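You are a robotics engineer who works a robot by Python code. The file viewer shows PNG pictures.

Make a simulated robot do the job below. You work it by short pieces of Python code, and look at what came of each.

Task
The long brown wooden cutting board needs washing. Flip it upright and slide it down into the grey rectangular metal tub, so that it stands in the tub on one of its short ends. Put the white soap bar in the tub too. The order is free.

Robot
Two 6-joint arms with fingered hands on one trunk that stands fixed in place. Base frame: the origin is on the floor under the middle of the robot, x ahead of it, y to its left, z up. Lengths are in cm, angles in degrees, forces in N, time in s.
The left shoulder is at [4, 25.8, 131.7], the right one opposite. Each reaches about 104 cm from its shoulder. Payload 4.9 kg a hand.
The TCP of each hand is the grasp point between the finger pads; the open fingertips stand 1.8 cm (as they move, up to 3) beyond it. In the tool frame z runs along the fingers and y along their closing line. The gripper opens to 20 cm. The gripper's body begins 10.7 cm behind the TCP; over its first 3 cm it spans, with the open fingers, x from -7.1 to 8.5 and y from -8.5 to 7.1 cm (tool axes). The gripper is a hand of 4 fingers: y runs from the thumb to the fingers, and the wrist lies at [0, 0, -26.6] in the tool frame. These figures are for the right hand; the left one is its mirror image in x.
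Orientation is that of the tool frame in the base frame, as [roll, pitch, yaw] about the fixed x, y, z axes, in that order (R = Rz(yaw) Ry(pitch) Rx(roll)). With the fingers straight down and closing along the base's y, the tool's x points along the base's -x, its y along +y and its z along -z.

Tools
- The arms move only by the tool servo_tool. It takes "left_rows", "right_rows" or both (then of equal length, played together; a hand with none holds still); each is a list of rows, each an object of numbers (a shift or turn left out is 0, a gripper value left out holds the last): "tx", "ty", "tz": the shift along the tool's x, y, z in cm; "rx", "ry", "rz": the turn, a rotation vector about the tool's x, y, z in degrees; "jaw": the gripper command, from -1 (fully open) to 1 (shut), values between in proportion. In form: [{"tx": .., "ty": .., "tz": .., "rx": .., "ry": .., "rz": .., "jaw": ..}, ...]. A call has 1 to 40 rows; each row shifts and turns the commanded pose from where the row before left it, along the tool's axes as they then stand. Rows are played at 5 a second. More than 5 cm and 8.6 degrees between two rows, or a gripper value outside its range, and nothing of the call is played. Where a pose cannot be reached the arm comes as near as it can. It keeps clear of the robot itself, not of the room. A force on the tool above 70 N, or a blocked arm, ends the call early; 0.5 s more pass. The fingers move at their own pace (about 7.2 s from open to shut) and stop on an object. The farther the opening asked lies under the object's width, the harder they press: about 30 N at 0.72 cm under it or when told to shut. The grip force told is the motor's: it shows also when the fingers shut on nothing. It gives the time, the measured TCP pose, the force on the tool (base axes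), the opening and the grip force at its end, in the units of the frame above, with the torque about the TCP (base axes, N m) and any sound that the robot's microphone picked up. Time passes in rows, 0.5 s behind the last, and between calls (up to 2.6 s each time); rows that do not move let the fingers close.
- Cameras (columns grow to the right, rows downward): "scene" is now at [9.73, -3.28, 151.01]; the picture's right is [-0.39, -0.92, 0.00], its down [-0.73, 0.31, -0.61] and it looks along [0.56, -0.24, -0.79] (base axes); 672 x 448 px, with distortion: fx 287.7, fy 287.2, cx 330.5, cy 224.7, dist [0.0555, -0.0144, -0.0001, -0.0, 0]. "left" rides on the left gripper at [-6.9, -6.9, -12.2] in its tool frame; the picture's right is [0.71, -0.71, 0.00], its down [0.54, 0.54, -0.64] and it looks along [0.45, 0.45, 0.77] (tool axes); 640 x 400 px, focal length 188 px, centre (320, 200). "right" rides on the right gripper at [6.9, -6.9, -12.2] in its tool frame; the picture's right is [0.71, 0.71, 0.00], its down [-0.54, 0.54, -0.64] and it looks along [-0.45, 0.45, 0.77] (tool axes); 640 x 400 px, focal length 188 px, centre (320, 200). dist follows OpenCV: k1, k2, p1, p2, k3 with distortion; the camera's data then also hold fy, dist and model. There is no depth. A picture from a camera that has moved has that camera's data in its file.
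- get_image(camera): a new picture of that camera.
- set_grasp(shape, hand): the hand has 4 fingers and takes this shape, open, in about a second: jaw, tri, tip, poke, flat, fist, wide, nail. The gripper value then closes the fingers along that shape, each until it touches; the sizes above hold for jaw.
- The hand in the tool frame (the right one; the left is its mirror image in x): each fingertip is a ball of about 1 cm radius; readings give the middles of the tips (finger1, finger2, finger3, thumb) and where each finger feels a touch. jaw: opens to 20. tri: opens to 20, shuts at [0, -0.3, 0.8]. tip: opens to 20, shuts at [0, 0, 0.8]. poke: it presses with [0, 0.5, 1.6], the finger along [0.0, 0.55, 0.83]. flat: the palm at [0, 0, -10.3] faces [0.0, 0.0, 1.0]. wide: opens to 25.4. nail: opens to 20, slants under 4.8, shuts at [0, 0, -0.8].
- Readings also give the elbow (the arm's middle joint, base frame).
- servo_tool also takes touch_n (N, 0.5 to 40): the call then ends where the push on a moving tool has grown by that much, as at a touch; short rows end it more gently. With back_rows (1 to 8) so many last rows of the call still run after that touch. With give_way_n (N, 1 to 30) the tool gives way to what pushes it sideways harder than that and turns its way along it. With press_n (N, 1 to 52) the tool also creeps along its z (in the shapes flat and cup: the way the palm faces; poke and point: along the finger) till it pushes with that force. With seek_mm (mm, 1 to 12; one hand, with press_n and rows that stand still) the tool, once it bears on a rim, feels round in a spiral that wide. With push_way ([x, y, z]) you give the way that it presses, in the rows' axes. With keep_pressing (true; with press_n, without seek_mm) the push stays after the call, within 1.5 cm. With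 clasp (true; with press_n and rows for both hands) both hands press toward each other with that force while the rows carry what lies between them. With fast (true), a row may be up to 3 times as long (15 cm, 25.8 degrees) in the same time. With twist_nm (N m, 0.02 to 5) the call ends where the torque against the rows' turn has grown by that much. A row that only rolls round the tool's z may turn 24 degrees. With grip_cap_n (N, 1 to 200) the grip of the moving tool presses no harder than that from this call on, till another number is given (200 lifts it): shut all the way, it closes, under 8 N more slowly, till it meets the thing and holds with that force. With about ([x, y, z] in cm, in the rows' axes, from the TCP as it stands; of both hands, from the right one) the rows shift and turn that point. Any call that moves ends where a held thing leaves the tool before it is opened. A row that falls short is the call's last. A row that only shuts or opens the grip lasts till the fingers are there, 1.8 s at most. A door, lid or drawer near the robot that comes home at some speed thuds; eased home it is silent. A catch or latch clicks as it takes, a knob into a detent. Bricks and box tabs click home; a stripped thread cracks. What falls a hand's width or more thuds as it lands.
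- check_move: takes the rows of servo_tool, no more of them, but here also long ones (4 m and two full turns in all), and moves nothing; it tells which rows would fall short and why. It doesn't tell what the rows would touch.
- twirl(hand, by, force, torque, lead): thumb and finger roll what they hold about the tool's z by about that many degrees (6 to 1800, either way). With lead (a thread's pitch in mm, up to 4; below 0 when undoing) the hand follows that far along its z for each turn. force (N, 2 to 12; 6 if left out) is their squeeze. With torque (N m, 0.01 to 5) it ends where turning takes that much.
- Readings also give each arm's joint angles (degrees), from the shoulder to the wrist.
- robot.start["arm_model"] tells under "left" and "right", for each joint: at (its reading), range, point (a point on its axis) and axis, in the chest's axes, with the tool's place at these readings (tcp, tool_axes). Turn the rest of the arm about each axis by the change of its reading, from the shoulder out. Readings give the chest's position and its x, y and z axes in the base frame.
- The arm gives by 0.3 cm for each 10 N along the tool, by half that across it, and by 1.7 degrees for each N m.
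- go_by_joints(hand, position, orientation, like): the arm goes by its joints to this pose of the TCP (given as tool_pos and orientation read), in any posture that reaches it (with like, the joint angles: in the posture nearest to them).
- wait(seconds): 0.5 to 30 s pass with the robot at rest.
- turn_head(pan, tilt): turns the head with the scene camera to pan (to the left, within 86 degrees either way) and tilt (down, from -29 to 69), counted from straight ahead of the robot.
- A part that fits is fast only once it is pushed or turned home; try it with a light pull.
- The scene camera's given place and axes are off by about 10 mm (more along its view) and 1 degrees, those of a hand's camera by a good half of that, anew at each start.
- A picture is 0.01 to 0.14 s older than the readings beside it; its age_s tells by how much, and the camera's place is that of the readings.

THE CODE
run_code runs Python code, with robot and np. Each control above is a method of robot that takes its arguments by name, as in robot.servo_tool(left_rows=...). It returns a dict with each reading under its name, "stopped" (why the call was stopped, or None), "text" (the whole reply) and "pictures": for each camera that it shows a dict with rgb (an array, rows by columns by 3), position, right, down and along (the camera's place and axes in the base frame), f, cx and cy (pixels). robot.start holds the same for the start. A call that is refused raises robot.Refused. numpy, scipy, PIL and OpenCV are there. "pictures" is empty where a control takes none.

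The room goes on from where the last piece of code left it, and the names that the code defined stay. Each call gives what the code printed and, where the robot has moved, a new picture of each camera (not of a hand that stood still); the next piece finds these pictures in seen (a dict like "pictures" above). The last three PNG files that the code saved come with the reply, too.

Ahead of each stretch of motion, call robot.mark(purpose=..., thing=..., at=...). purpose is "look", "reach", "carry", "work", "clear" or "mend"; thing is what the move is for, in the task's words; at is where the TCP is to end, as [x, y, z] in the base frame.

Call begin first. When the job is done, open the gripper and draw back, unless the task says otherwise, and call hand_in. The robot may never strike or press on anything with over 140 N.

Request:
begin()

```text
The code runs in /workdir/runs/start0.
time: 0.0
left_tool_pos: [73.68, -3.05, 115.54]
left_orientation: [-180.0, 0.1, 158.2]
left_wrist_force: [0.6, -0.8, -0.1]
left_torque: [0.01, 0.01, 0.02]
left_finger_gap: 19.98
left_grasp_force: 0.0
left_shape: jaw
left_fingertips: [[-11.0, -0.03, 0.81], [0.02, 11.04, 0.69], [10.94, -0.03, 0.78], [-0.01, -11.0, 0.87]]
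left_joint angles: [81.5, -23.2, 0.0, 30.3, 116.6, 147.5, -150.0]
left_elbow: [38.45, 11.1, 129.91]
right_tool_pos: [48.99, -55.62, 115.78]
right_orientation: [179.9, 0.0, 158.2]
right_wrist_force: [-0.5, -0.2, 0.9]
right_torque: [-0.01, 0.02, 0.0]
right_finger_gap: 19.98
right_grasp_force: 0.1
right_shape: jaw
right_fingertips: [[10.88, 0.02, 0.82], [-0.04, 10.87, 0.73], [-10.85, 0.0, 0.77], [0.05, -11.01, 0.79]]
right_joint angles: [-7.8, 119.1, 0.0, 99.2, -90.1, 93.0, 92.2]
right_elbow: [9.78, -58.24, 149.52]
chest position: [0.04, 0.05, 131.73]
chest axes: [[1.0, 0.0, 0.0], [0.0, 1.0, 0.0], [0.0, 0.0, 1.0]]
head pan, tilt: [-23.0, 52.4]
at 0 s; pictures: scene, right, left
```

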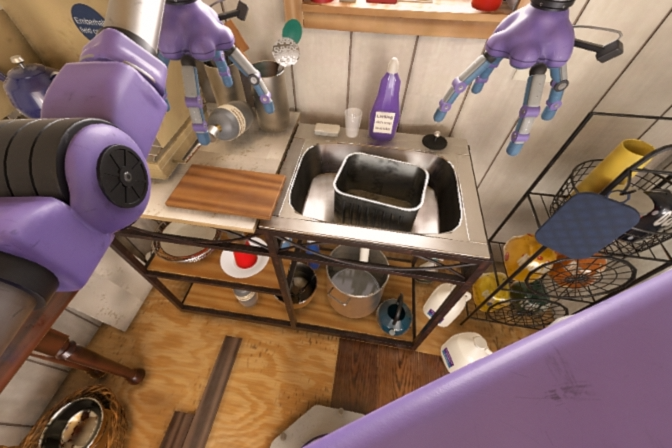

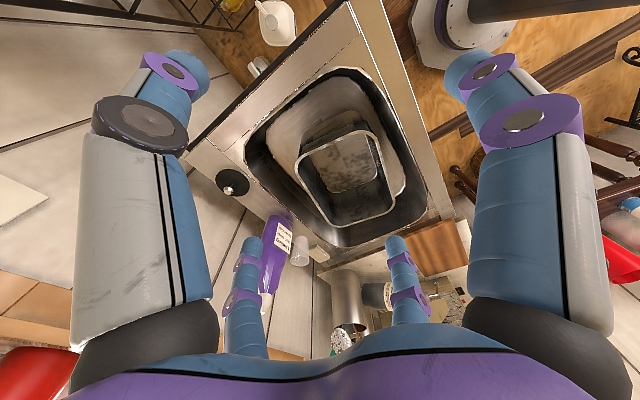

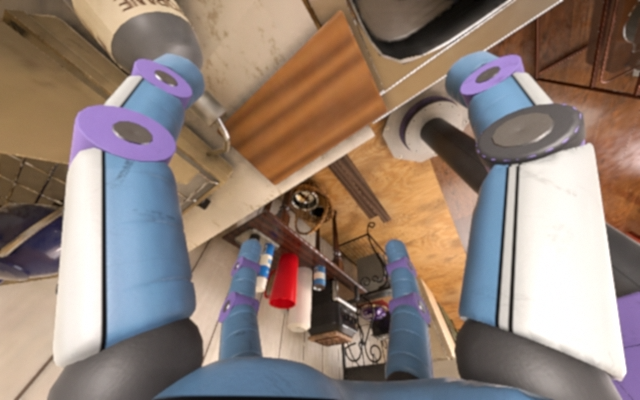

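```python
from PIL import Image
import cv2, json
S=robot.start
print(S.keys())
for k,p in S['pictures'].items():
    print(k,{a:b for a,b in p.items() if a!='rgb'})
print(S['arm_model'])
def crop(p,box,s,name):
    im=Image.fromarray(np.asarray(p['rgb'],dtype=np.uint8)).crop(box)
    im=im.resize((int(im.width*s),int(im.height*s)),Image.BICUBIC); im.save(name)
P0=S['pictures']
crop(P0['scene'],(130,90,510,290),4,'a.png')
crop(P0['right'],(220,50,480,290),4,'b.png')
crop(P0['left'],(180,0,500,230),4,'c.png')
```

```text
dict_keys(['stopped', 'text', 'time', 'left_tool_pos', 'left_orientation', 'left_wrist_force', 'left_torque', 'left_finger_gap', 'left_grasp_force', 'left_shape', 'left_fingertips', 'left_joint angles', 'left_elbow', 'right_tool_pos', 'right_orientation', 'right_wrist_force', 'right_torque', 'right_finger_gap', 'right_grasp_force', 'right_shape', 'right_fingertips', 'right_joint angles', 'right_elbow', 'chest position', 'chest axes', 'head pan, tilt', 'pictures', 'arm_model'])
scene {'position': array([  9.73,  -3.28, 151.01]), 'right': array([-0.3902, -0.9207,  0.    ]), 'down': array([-0.7291,  0.309 , -0.6107]), 'along': array([ 0.5623, -0.2383, -0.7918]), 'f': 287.7, 'cx': 330.5, 'cy': 224.7, 'fy': 287.2, 'dist': array([ 0.0555, -0.0144, -0.0001, -0.    ,  0.    ]), 'model': 'radial', 'age_s': 0.117}
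right {'position': array([ 39.99, -59.54, 128.13]), 'right': array([-3.935e-01,  9.193e-01,  2.000e-04]), 'down': array([0.7042, 0.3013, 0.6429]), 'along': array([ 0.591 ,  0.2531, -0.7659]), 'f': 187.7, 'cx': 320.0, 'cy': 200.0, 'age_s': 0.106}
left {'position': array([ 77.42, -12.11, 127.67]), 'right': array([-0.9189, -0.3944, -0.0014]), 'down': array([-0.3035,  0.7048,  0.6412]), 'along': array([-0.2519,  0.5896, -0.7674]), 'f': 187.7, 'cx': 320.0, 'cy': 200.0, 'age_s': 0.128}
{'left': {'at': [81.55, -23.21, 0.0, 30.31, 116.6, 147.55, -149.97], 'range': [[-66.0, 170.0], [-23.0, 147.0], [0.0, 0.0], [2.0, 144.0], [-164.0, 164.0], [-164.0, 164.0], [-172.0, 172.0]], 'point': [[4.0, 18.16, 0.0], [4.0, 25.81, 0.0], [14.18, 21.4, -1.51], [38.4, 11.1, -1.8], [50.43, 6.12, 0.05], [73.66, -3.09, 10.4], [73.67, -3.09, 4.9]], 'axis': [[0.0, -1.0, 0.0], [0.147, 0.0, 0.9891], [0.0, 0.0, 0.0], [-0.3899, -0.919, 0.0579], [-0.859, 0.3403, -0.3826], [-0.5355, 0.6805, 0.5001], [-0.0001, 0.0, 1.0]], 'slides': [False, False, False, False, False, False, False], 'tcp': [73.67, -3.09, -16.17], 'tool_axes': [[-0.9287, 0.3709, -0.0001], [0.3709, 0.9287, 0.0], [0.0001, 0.0, -1.0]]}, 'right': {'at': [-7.78, 119.11, 0.0, 99.23, -90.12, 93.0, 92.23], 'range': [[-66.0, 170.0], [-23.0, 147.0], [0.0, 0.0], [2.0, 144.0], [-164.0, 164.0], [-164.0, 164.0], [-172.0, 172.0]], 'point': [[4.0, -18.17, 0.0], [4.0, -25.81, 0.0], [4.74, -35.59, 5.4], [9.7, -58.42, 17.54], [22.75, -59.46, 16.34], [48.92, -55.66, 10.64], [48.92, -55.66, 5.14]], 'axis': [[0.0, -1.0, 0.0], [-0.9908, 0.0, 0.1354], [0.0, 0.0, 0.0], [0.1183, 0.4864, 0.8657], [0.9674, 0.1402, -0.211], [0.2897, 0.816, -0.5002], [0.0, 0.0, -1.0]], 'slides': [False, False, False, False, False, False, False], 'tcp': [48.92, -55.66, -15.94], 'tool_axes': [[-0.9287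, 0.3709, 0.0], [0.3709, 0.9287, 0.0], [0.0, 0.0, -1.0]]}}
at 0 s; pictures: a.png, b.png, c.png
```

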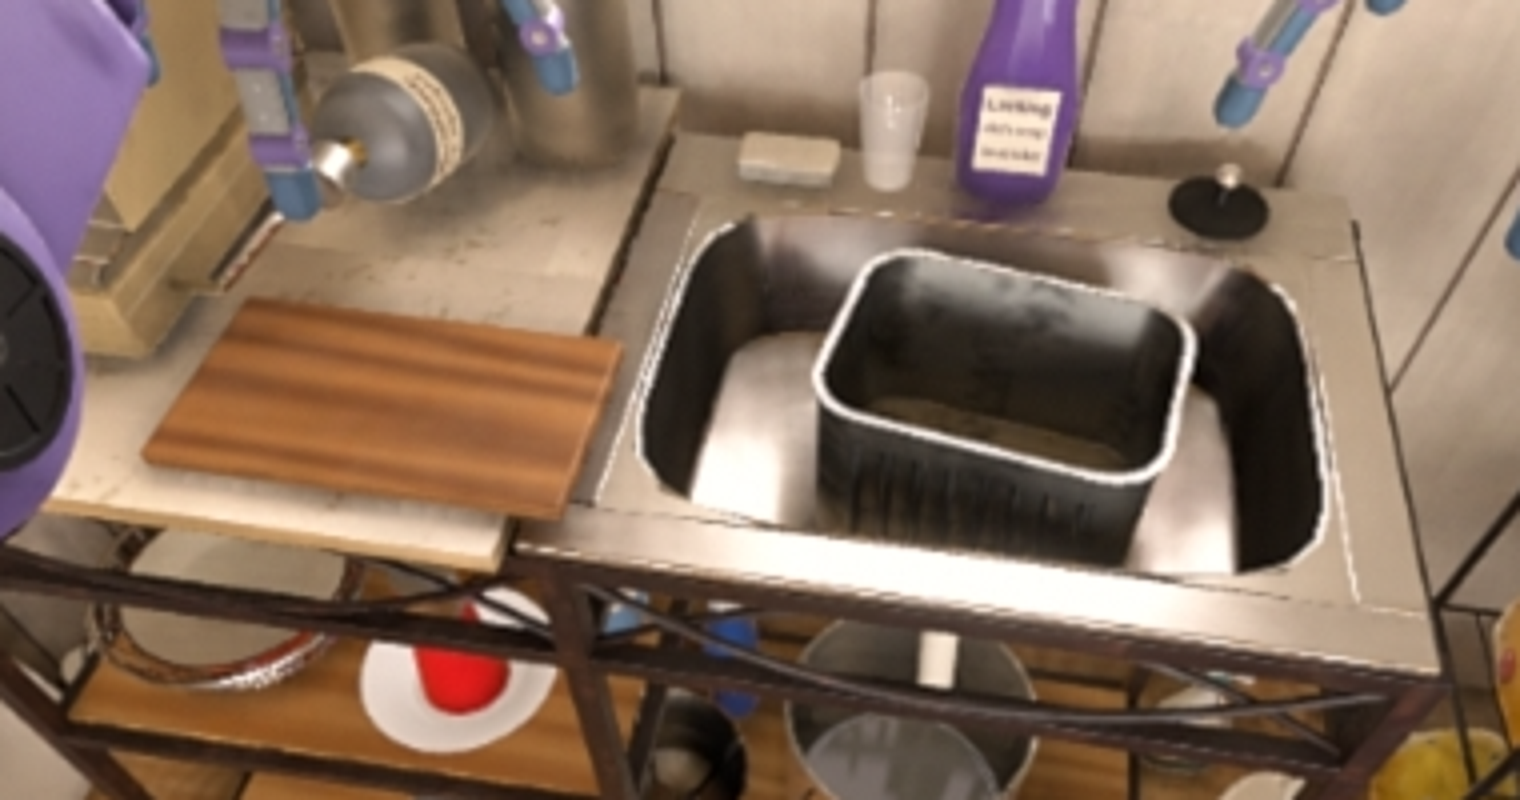

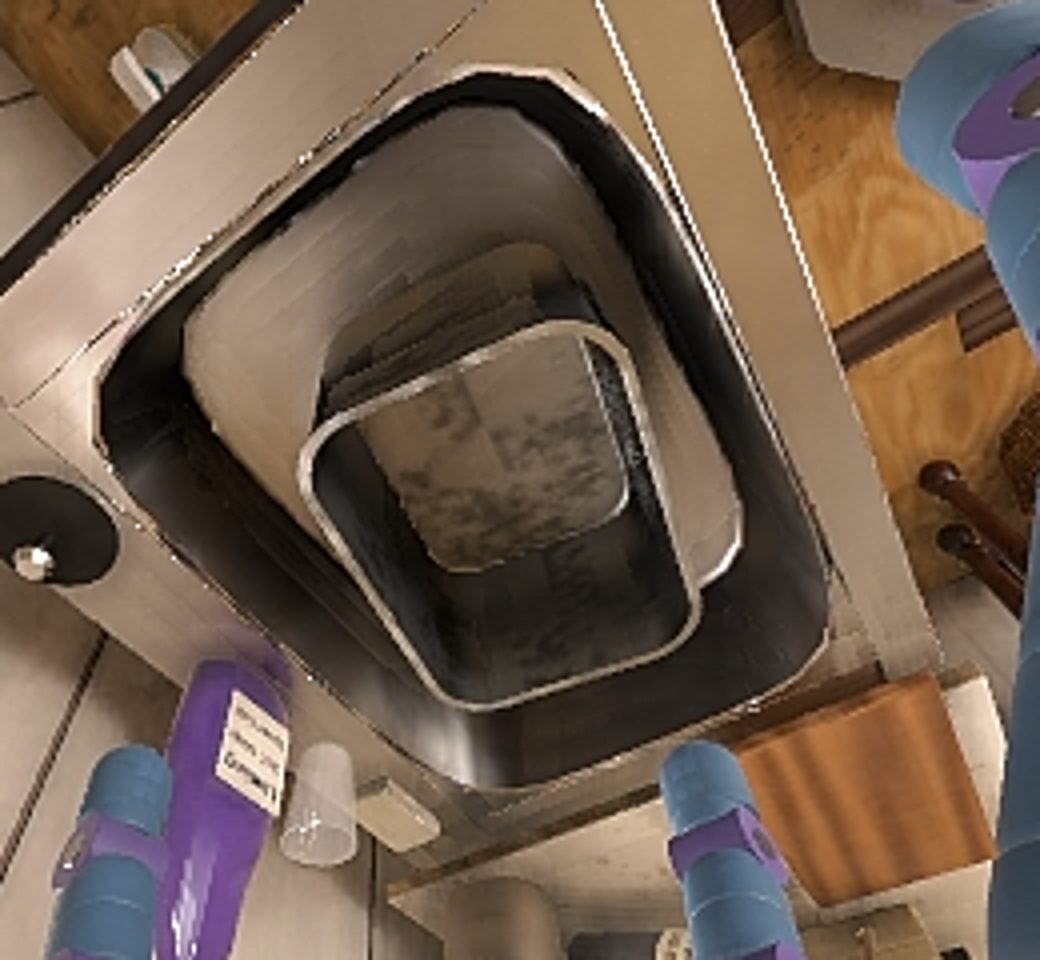

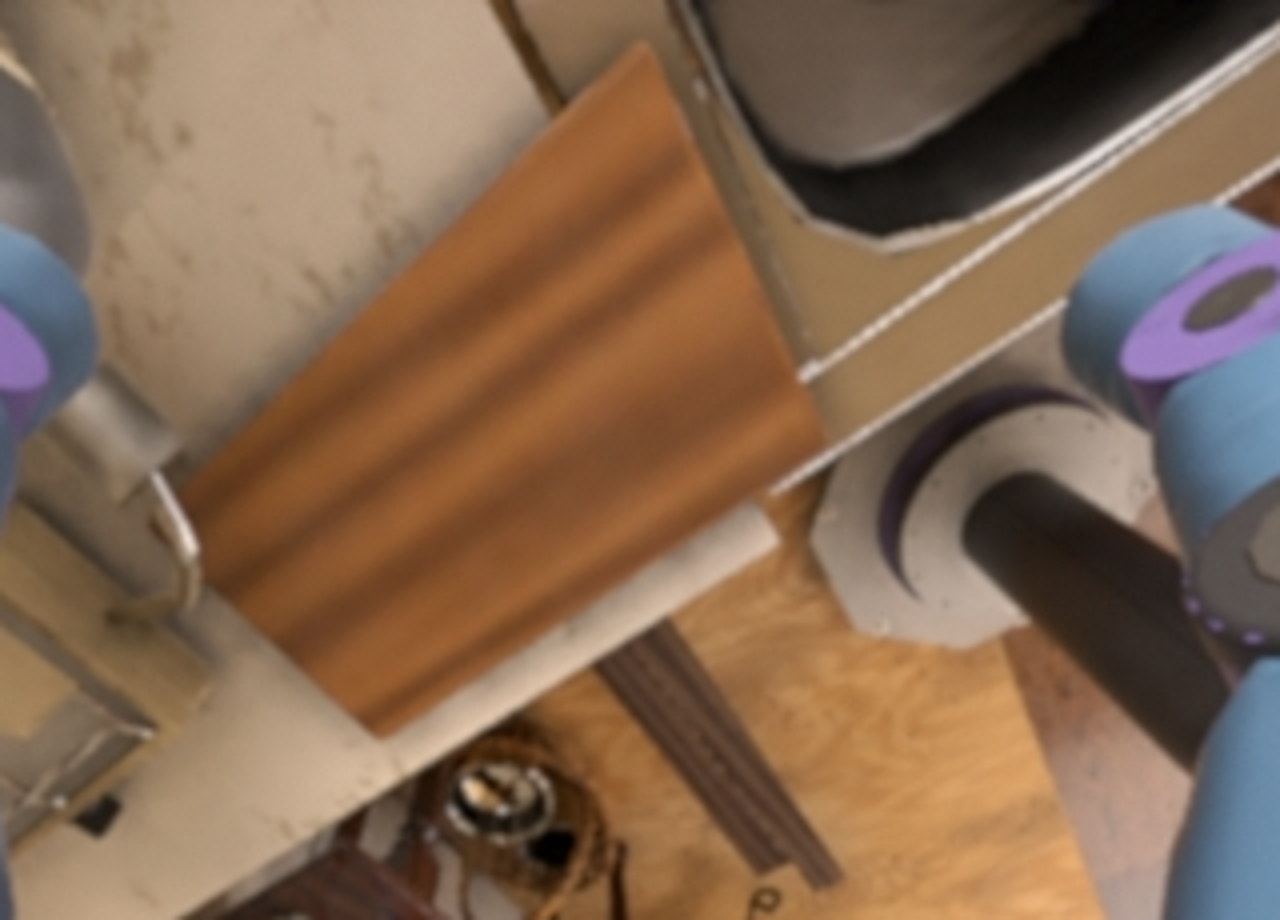

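```python
from scipy.spatial.transform import Rotation as Rot
from scipy.optimize import least_squares
np.set_printoptions(precision=2,suppress=True)
def ray(p,u,v):
    K=np.array([[p['f'],0,p['cx']],[0,p.get('fy',p['f']),p['cy']],[0,0,1.]])
    if 'dist' in p:
        x,y=cv2.undistortPoints(np.array([[[u,v]]],float),K,np.array(p['dist']))[0,0]
    else:
        x,y=(u-p['cx'])/p['f'],(v-p['cy'])/p['f']
    d=x*np.array(p['right'])+y*np.array(p['down'])+np.array(p['along'])
    return np.array(p['position'],float),d/np.linalg.norm(d)
def proj(p,X):
    X=np.atleast_2d(X)-np.array(p['position'])
    c=np.stack([X@p['right'],X@p['down'],X@p['along']],1)
    x,y=c[:,0]/c[:,2],c[:,1]/c[:,2]
    if 'dist' in p:
        k=p['dist'];r2=x*x+y*y;s=1+k[0]*r2+k[1]*r2*r2
        x,y=x*s+2*k[2]*x*y+k[3]*(r2+2*x*x),y*s+k[2]*(r2+2*y*y)+2*k[3]*x*y
    return np.stack([x*p['f']+p['cx'],y*p.get('fy',p['f'])+p['cy']],1)
def tri(*rs):
    A=np.zeros((3,3));b=np.zeros(3)
    for o,d in rs:
        M=np.eye(3)-np.outer(d,d);A+=M;b+=M@o
    X=np.linalg.solve(A,b)
    return X,np.array([np.linalg.norm(np.cross(X-o,d)) for o,d in rs])
def onz(r,z):
    o,d=r;return o+d*(z-o[2])/d[2]
sa=lambda x,y:ray(P0['scene'],130+x/4-.5,90+y/4-.5)
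rb=lambda x,y:ray(P0['right'],220+x/4-.5,50+y/4-.5)
lc=lambda x,y:ray(P0['left'],180+x/4-.5,y/4-.5)
print('FR',tri(sa(622,342),lc(642,44)))
print('NR',tri(sa(562,512),lc(828,440),rb(935,683)))
print('NL',tri(sa(143,453),lc(380,738),rb(1000,855)))
print('FL',tri(sa(248,297),rb(822,905)))
print('counter near right',tri(sa(498,558),lc(778,540),rb(985,682)))
print('counter far right',tri(sa(680,90),rb(390,897)))
print('soap',tri(sa(790,152),rb(398,820)))
print('plug',tri(sa(1229,176),rb(33,563)))
print('cup top',tri(sa(895,88),rb(318,838)))
print('sink right near',tri(sa(1438,672),ray(P0['right'],379,-2)))
for i in range(3):
    for c in ['scene','left','right']:
        pass
def avg(cam,n=6):
    ims=[];
    for i in range(n):
        r=robot.get_image(camera=cam);p=r['pictures'][cam];ims.append(np.asarray(p['rgb'],float))
    p=dict(p);p['rgb']=np.mean(ims,0).round().astype(np.uint8);return p
P1={c:avg(c,3) for c in ['scene','left','right']}
crop(P1['scene'],(230,150,330,240),12,'a.png')
crop(P1['right'],(380,195,480,285),12,'b.png')
crop(P1['scene'],(280,50,420,160),10,'c.png')
```

```text
FR (array([ 76.28, -16.37,  90.08]), array([0.09, 0.09]))
NR (array([61.87, -7.74, 89.54]), array([0.36, 0.53, 0.44]))
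NL (array([77.17, 17.43, 89.66]), array([1.01, 0.5 , 0.83]))
FL (array([91.08,  9.04, 89.86]), array([0.96, 0.96]))
counter near right (array([60.86, -2.63, 88.25]), array([0.2 , 0.38, 0.33]))
counter far right (array([107.7 , -32.06,  89.09]), array([0.63, 0.63]))
soap (array([ 93.01, -37.35,  90.26]), array([0.51, 0.51]))
plug (array([ 73.52, -69.19,  92.13]), array([0.11, 0.11]))
cup top (array([ 89.4 , -45.51,  96.32]), array([0.6, 0.6]))
sink right near (array([ 30.67, -54.15,  87.78]), array([1.42, 1.42]))
at 0 s; pictures: a.png, b.png, c.png
```

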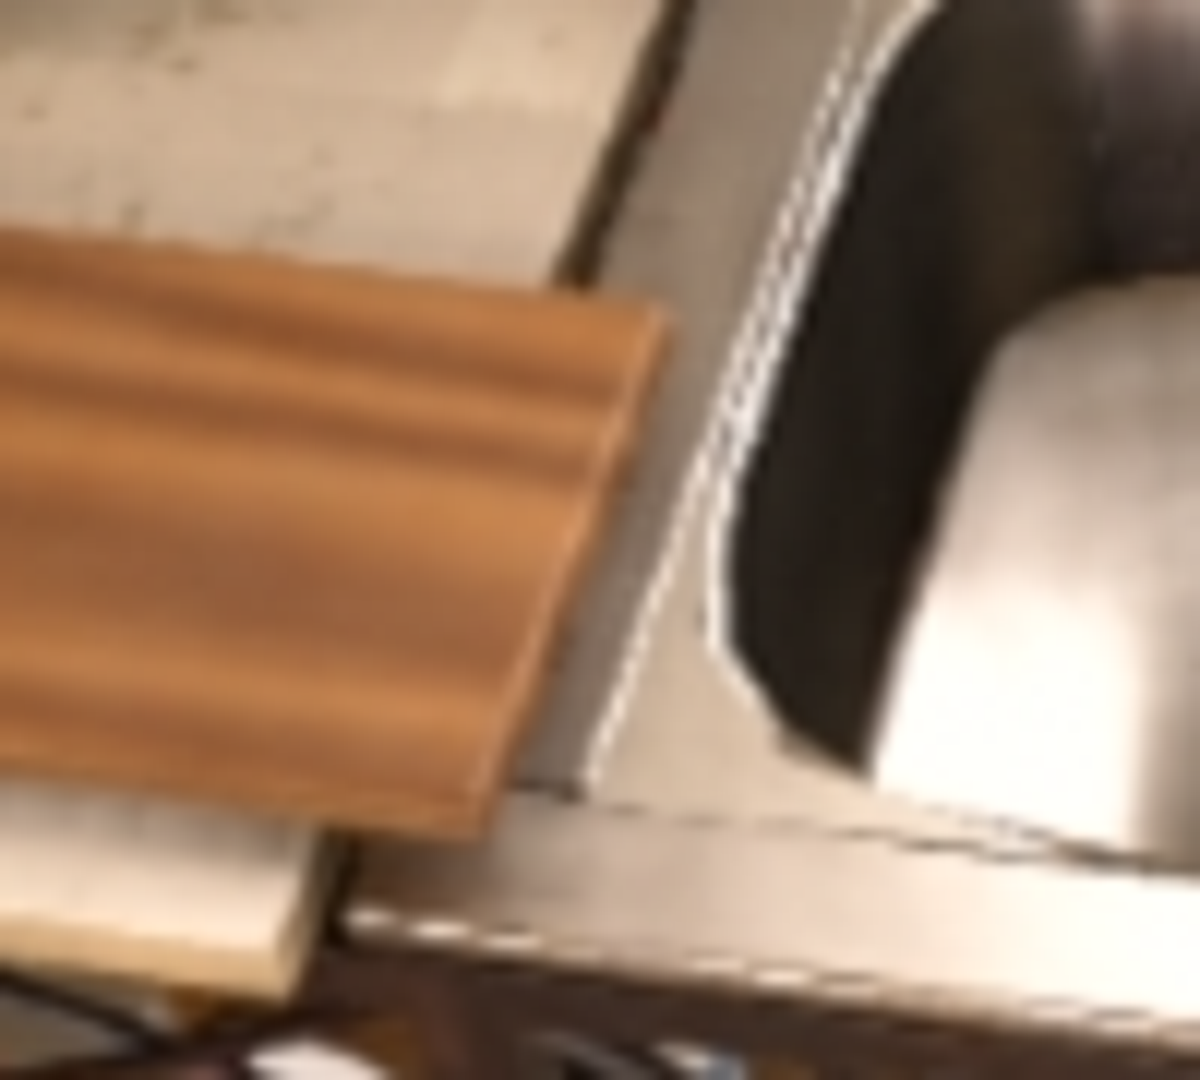

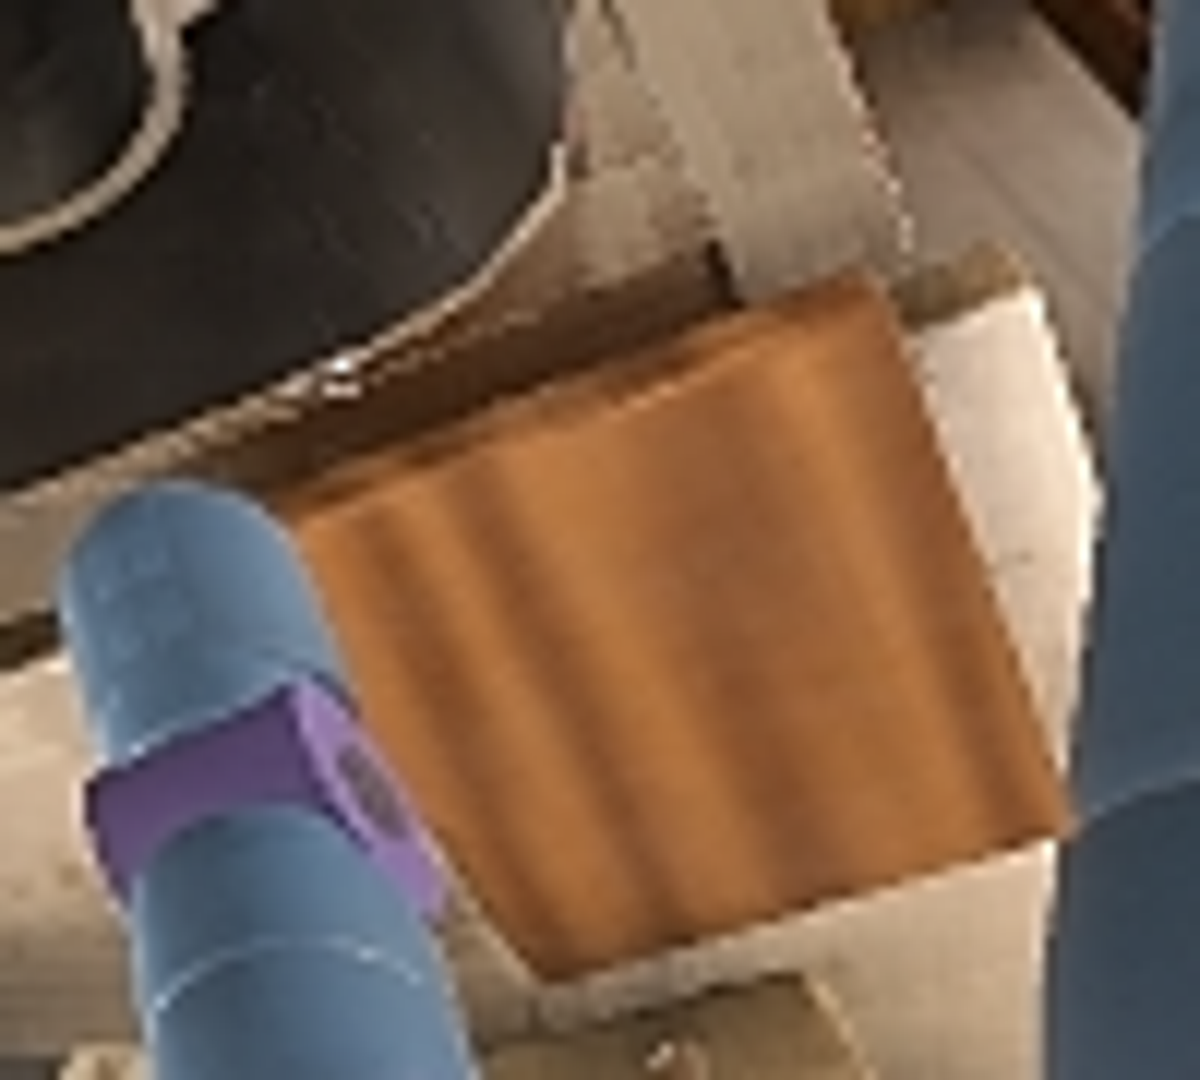

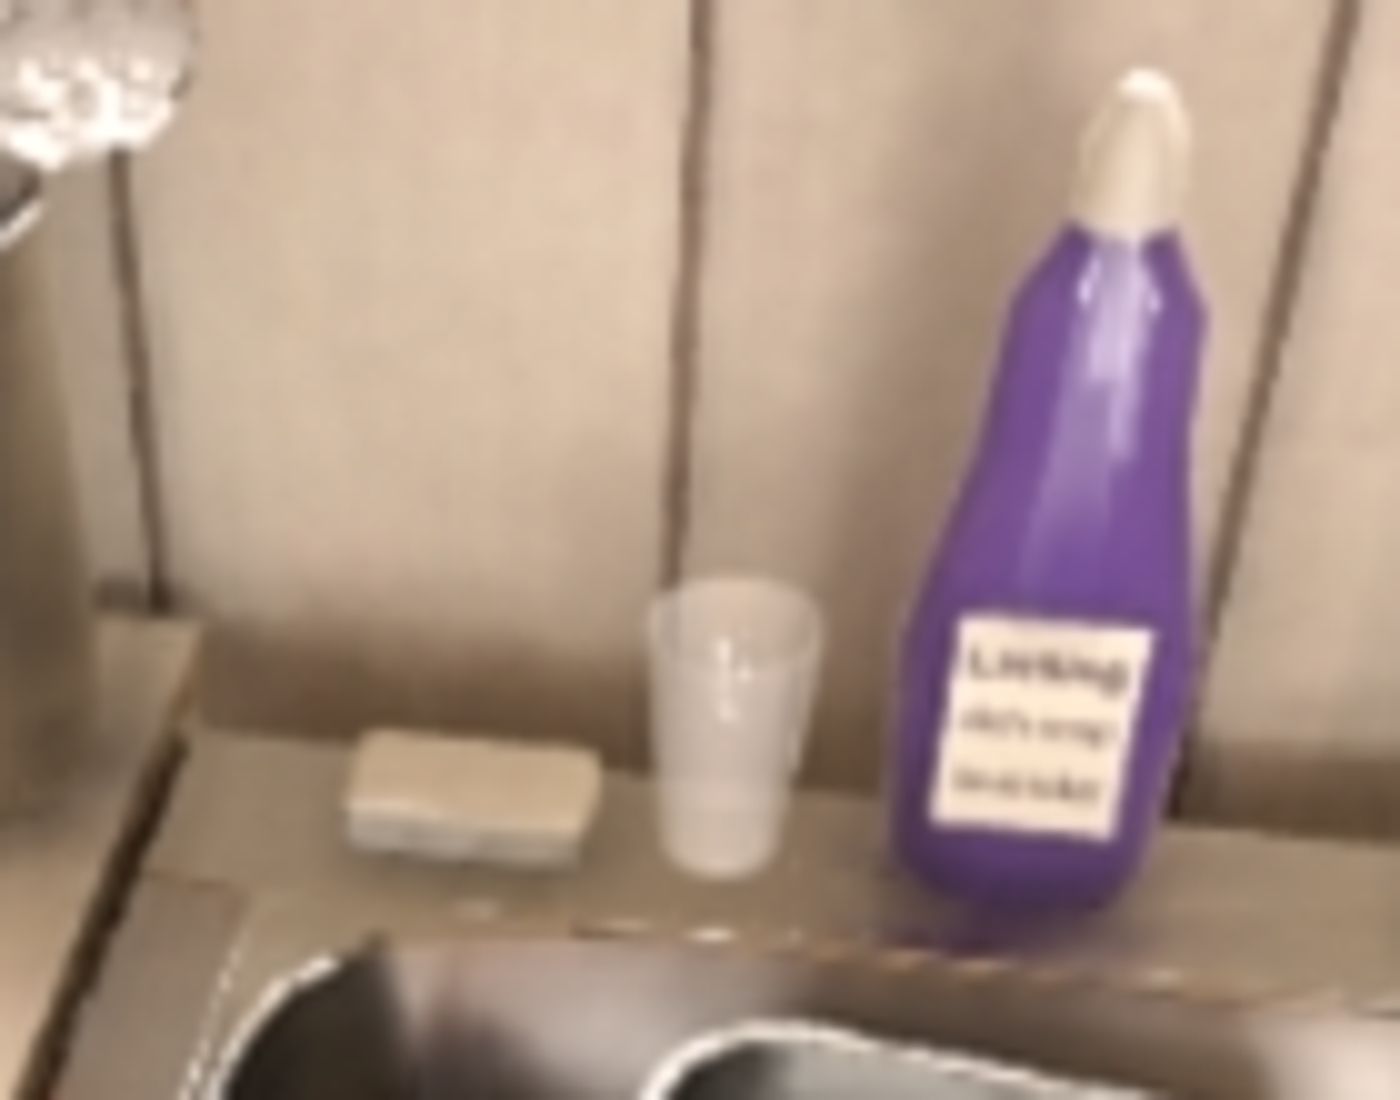

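```python
from PIL import ImageDraw
def pose(r,h):
    return np.array(r[h+'_tool_pos'],float),Rot.from_euler('xyz',r[h+'_orientation'],degrees=True).as_matrix()
def show(p,box,s,name,pts=None,lines=None):
    im=Image.fromarray(np.asarray(p['rgb'],dtype=np.uint8)).crop(box)
    im=im.resize((int(im.width*s),int(im.height*s)),Image.BICUBIC);d=ImageDraw.Draw(im)
    f=lambda X:(proj(p,X)+.5-np.array(box[:2]))*s
    if pts is not None:
        for q in f(np.array(pts)): d.ellipse([q[0]-3,q[1]-3,q[0]+3,q[1]+3],outline=(255,0,0),width=2)
    for L in (lines or []):
        d.line([tuple(q) for q in f(np.array(L))],fill=(0,255,0),width=1)
    im.save(name)
tips=[]
for h in ['left','right']:
    t,R=pose(S,h);tips+=list(t+np.array(S[h+'_fingertips'])@R.T)
print(np.array(tips))
show(P1['scene'],(420,0,630,170),6,'a.png',tips)
show(P1['scene'],(130,0,340,170),6,'b.png',tips)
show(P1['scene'],(270,120,500,270),6,'c.png')
```

```text
[[ 83.88  -7.16 114.75]
 [ 77.76   7.21 114.85]
 [ 63.51   0.98 114.74]
 [ 69.61 -13.27 114.67]
 [ 38.9  -51.56 114.96]
 [ 53.06 -45.54 115.07]
 [ 59.06 -59.65 115.01]
 [ 44.86 -65.82 114.97]]
at 0 s; pictures: a.png, b.png, c.png
```

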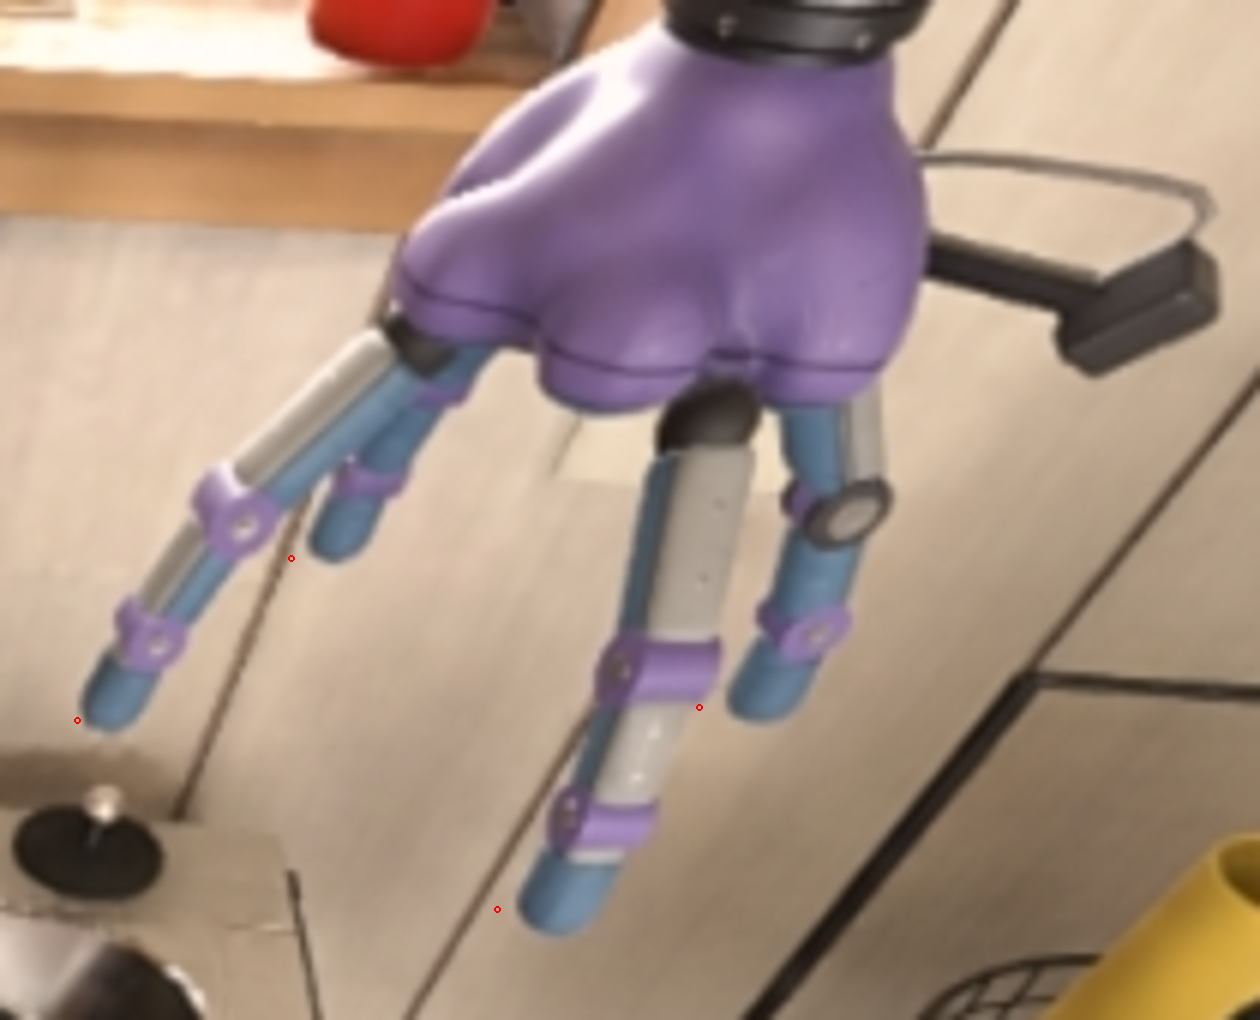

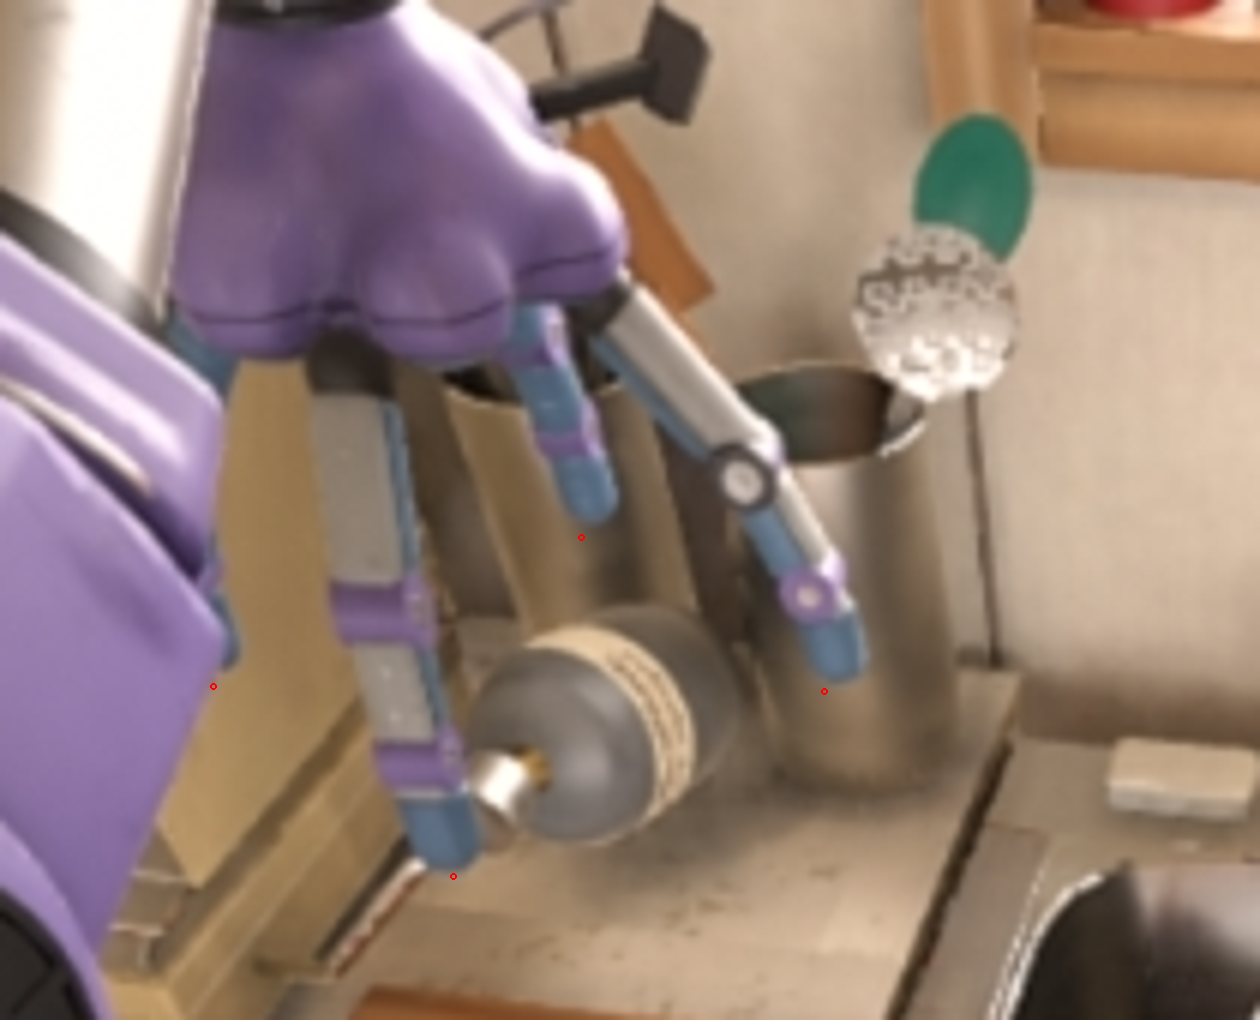

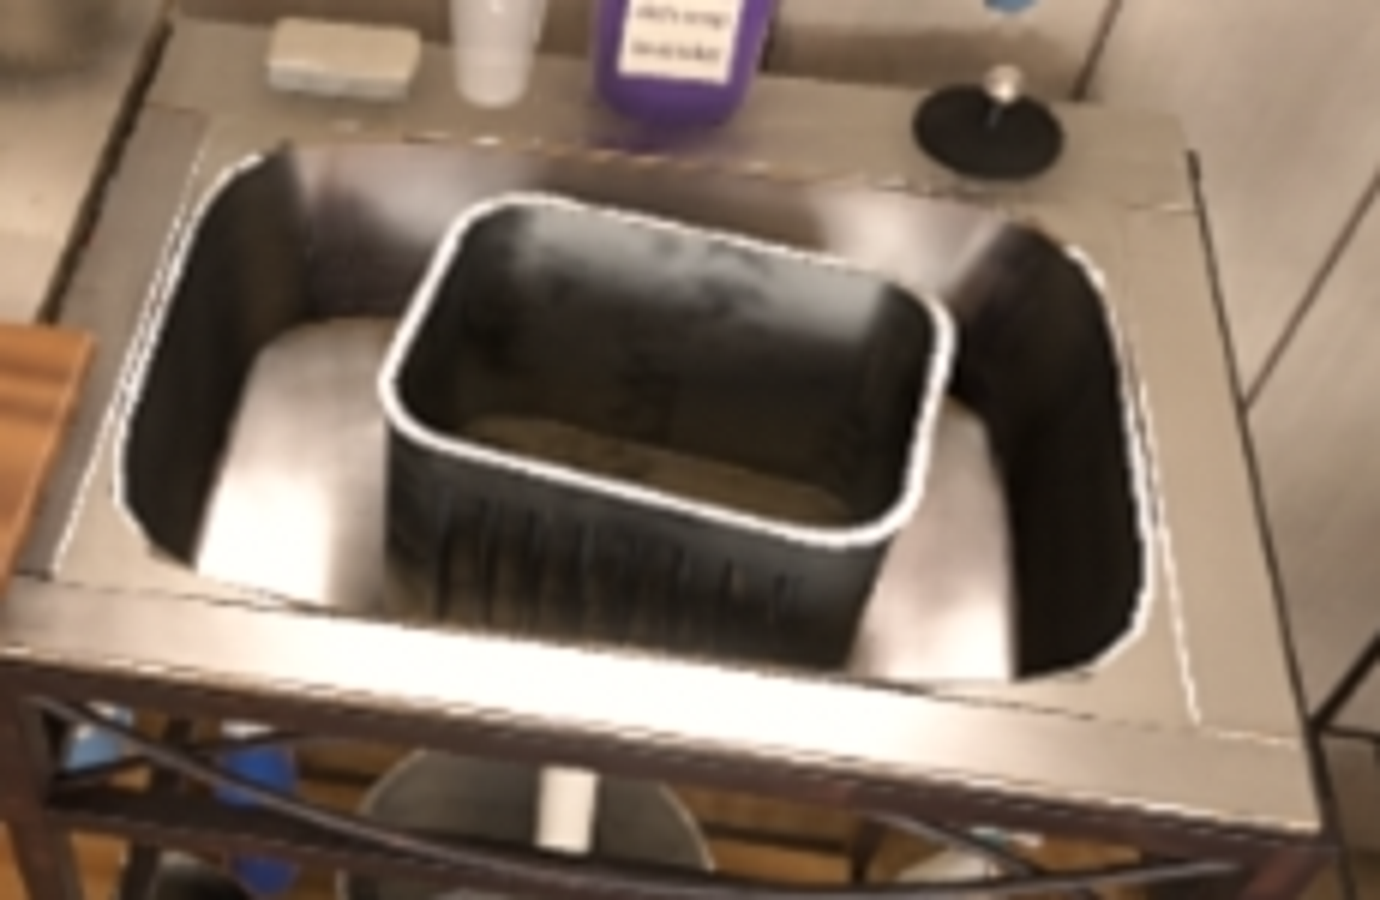

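```python
show(P1['right'],(140,0,520,290),4,'a.png',tips[4:])
show(P1['left'],(140,0,520,290),4,'b.png',tips[:4])
show(P1['right'],(260,190,380,310),10,'c.png')
```

```text
at 0 s; pictures: a.png, b.png, c.png
```

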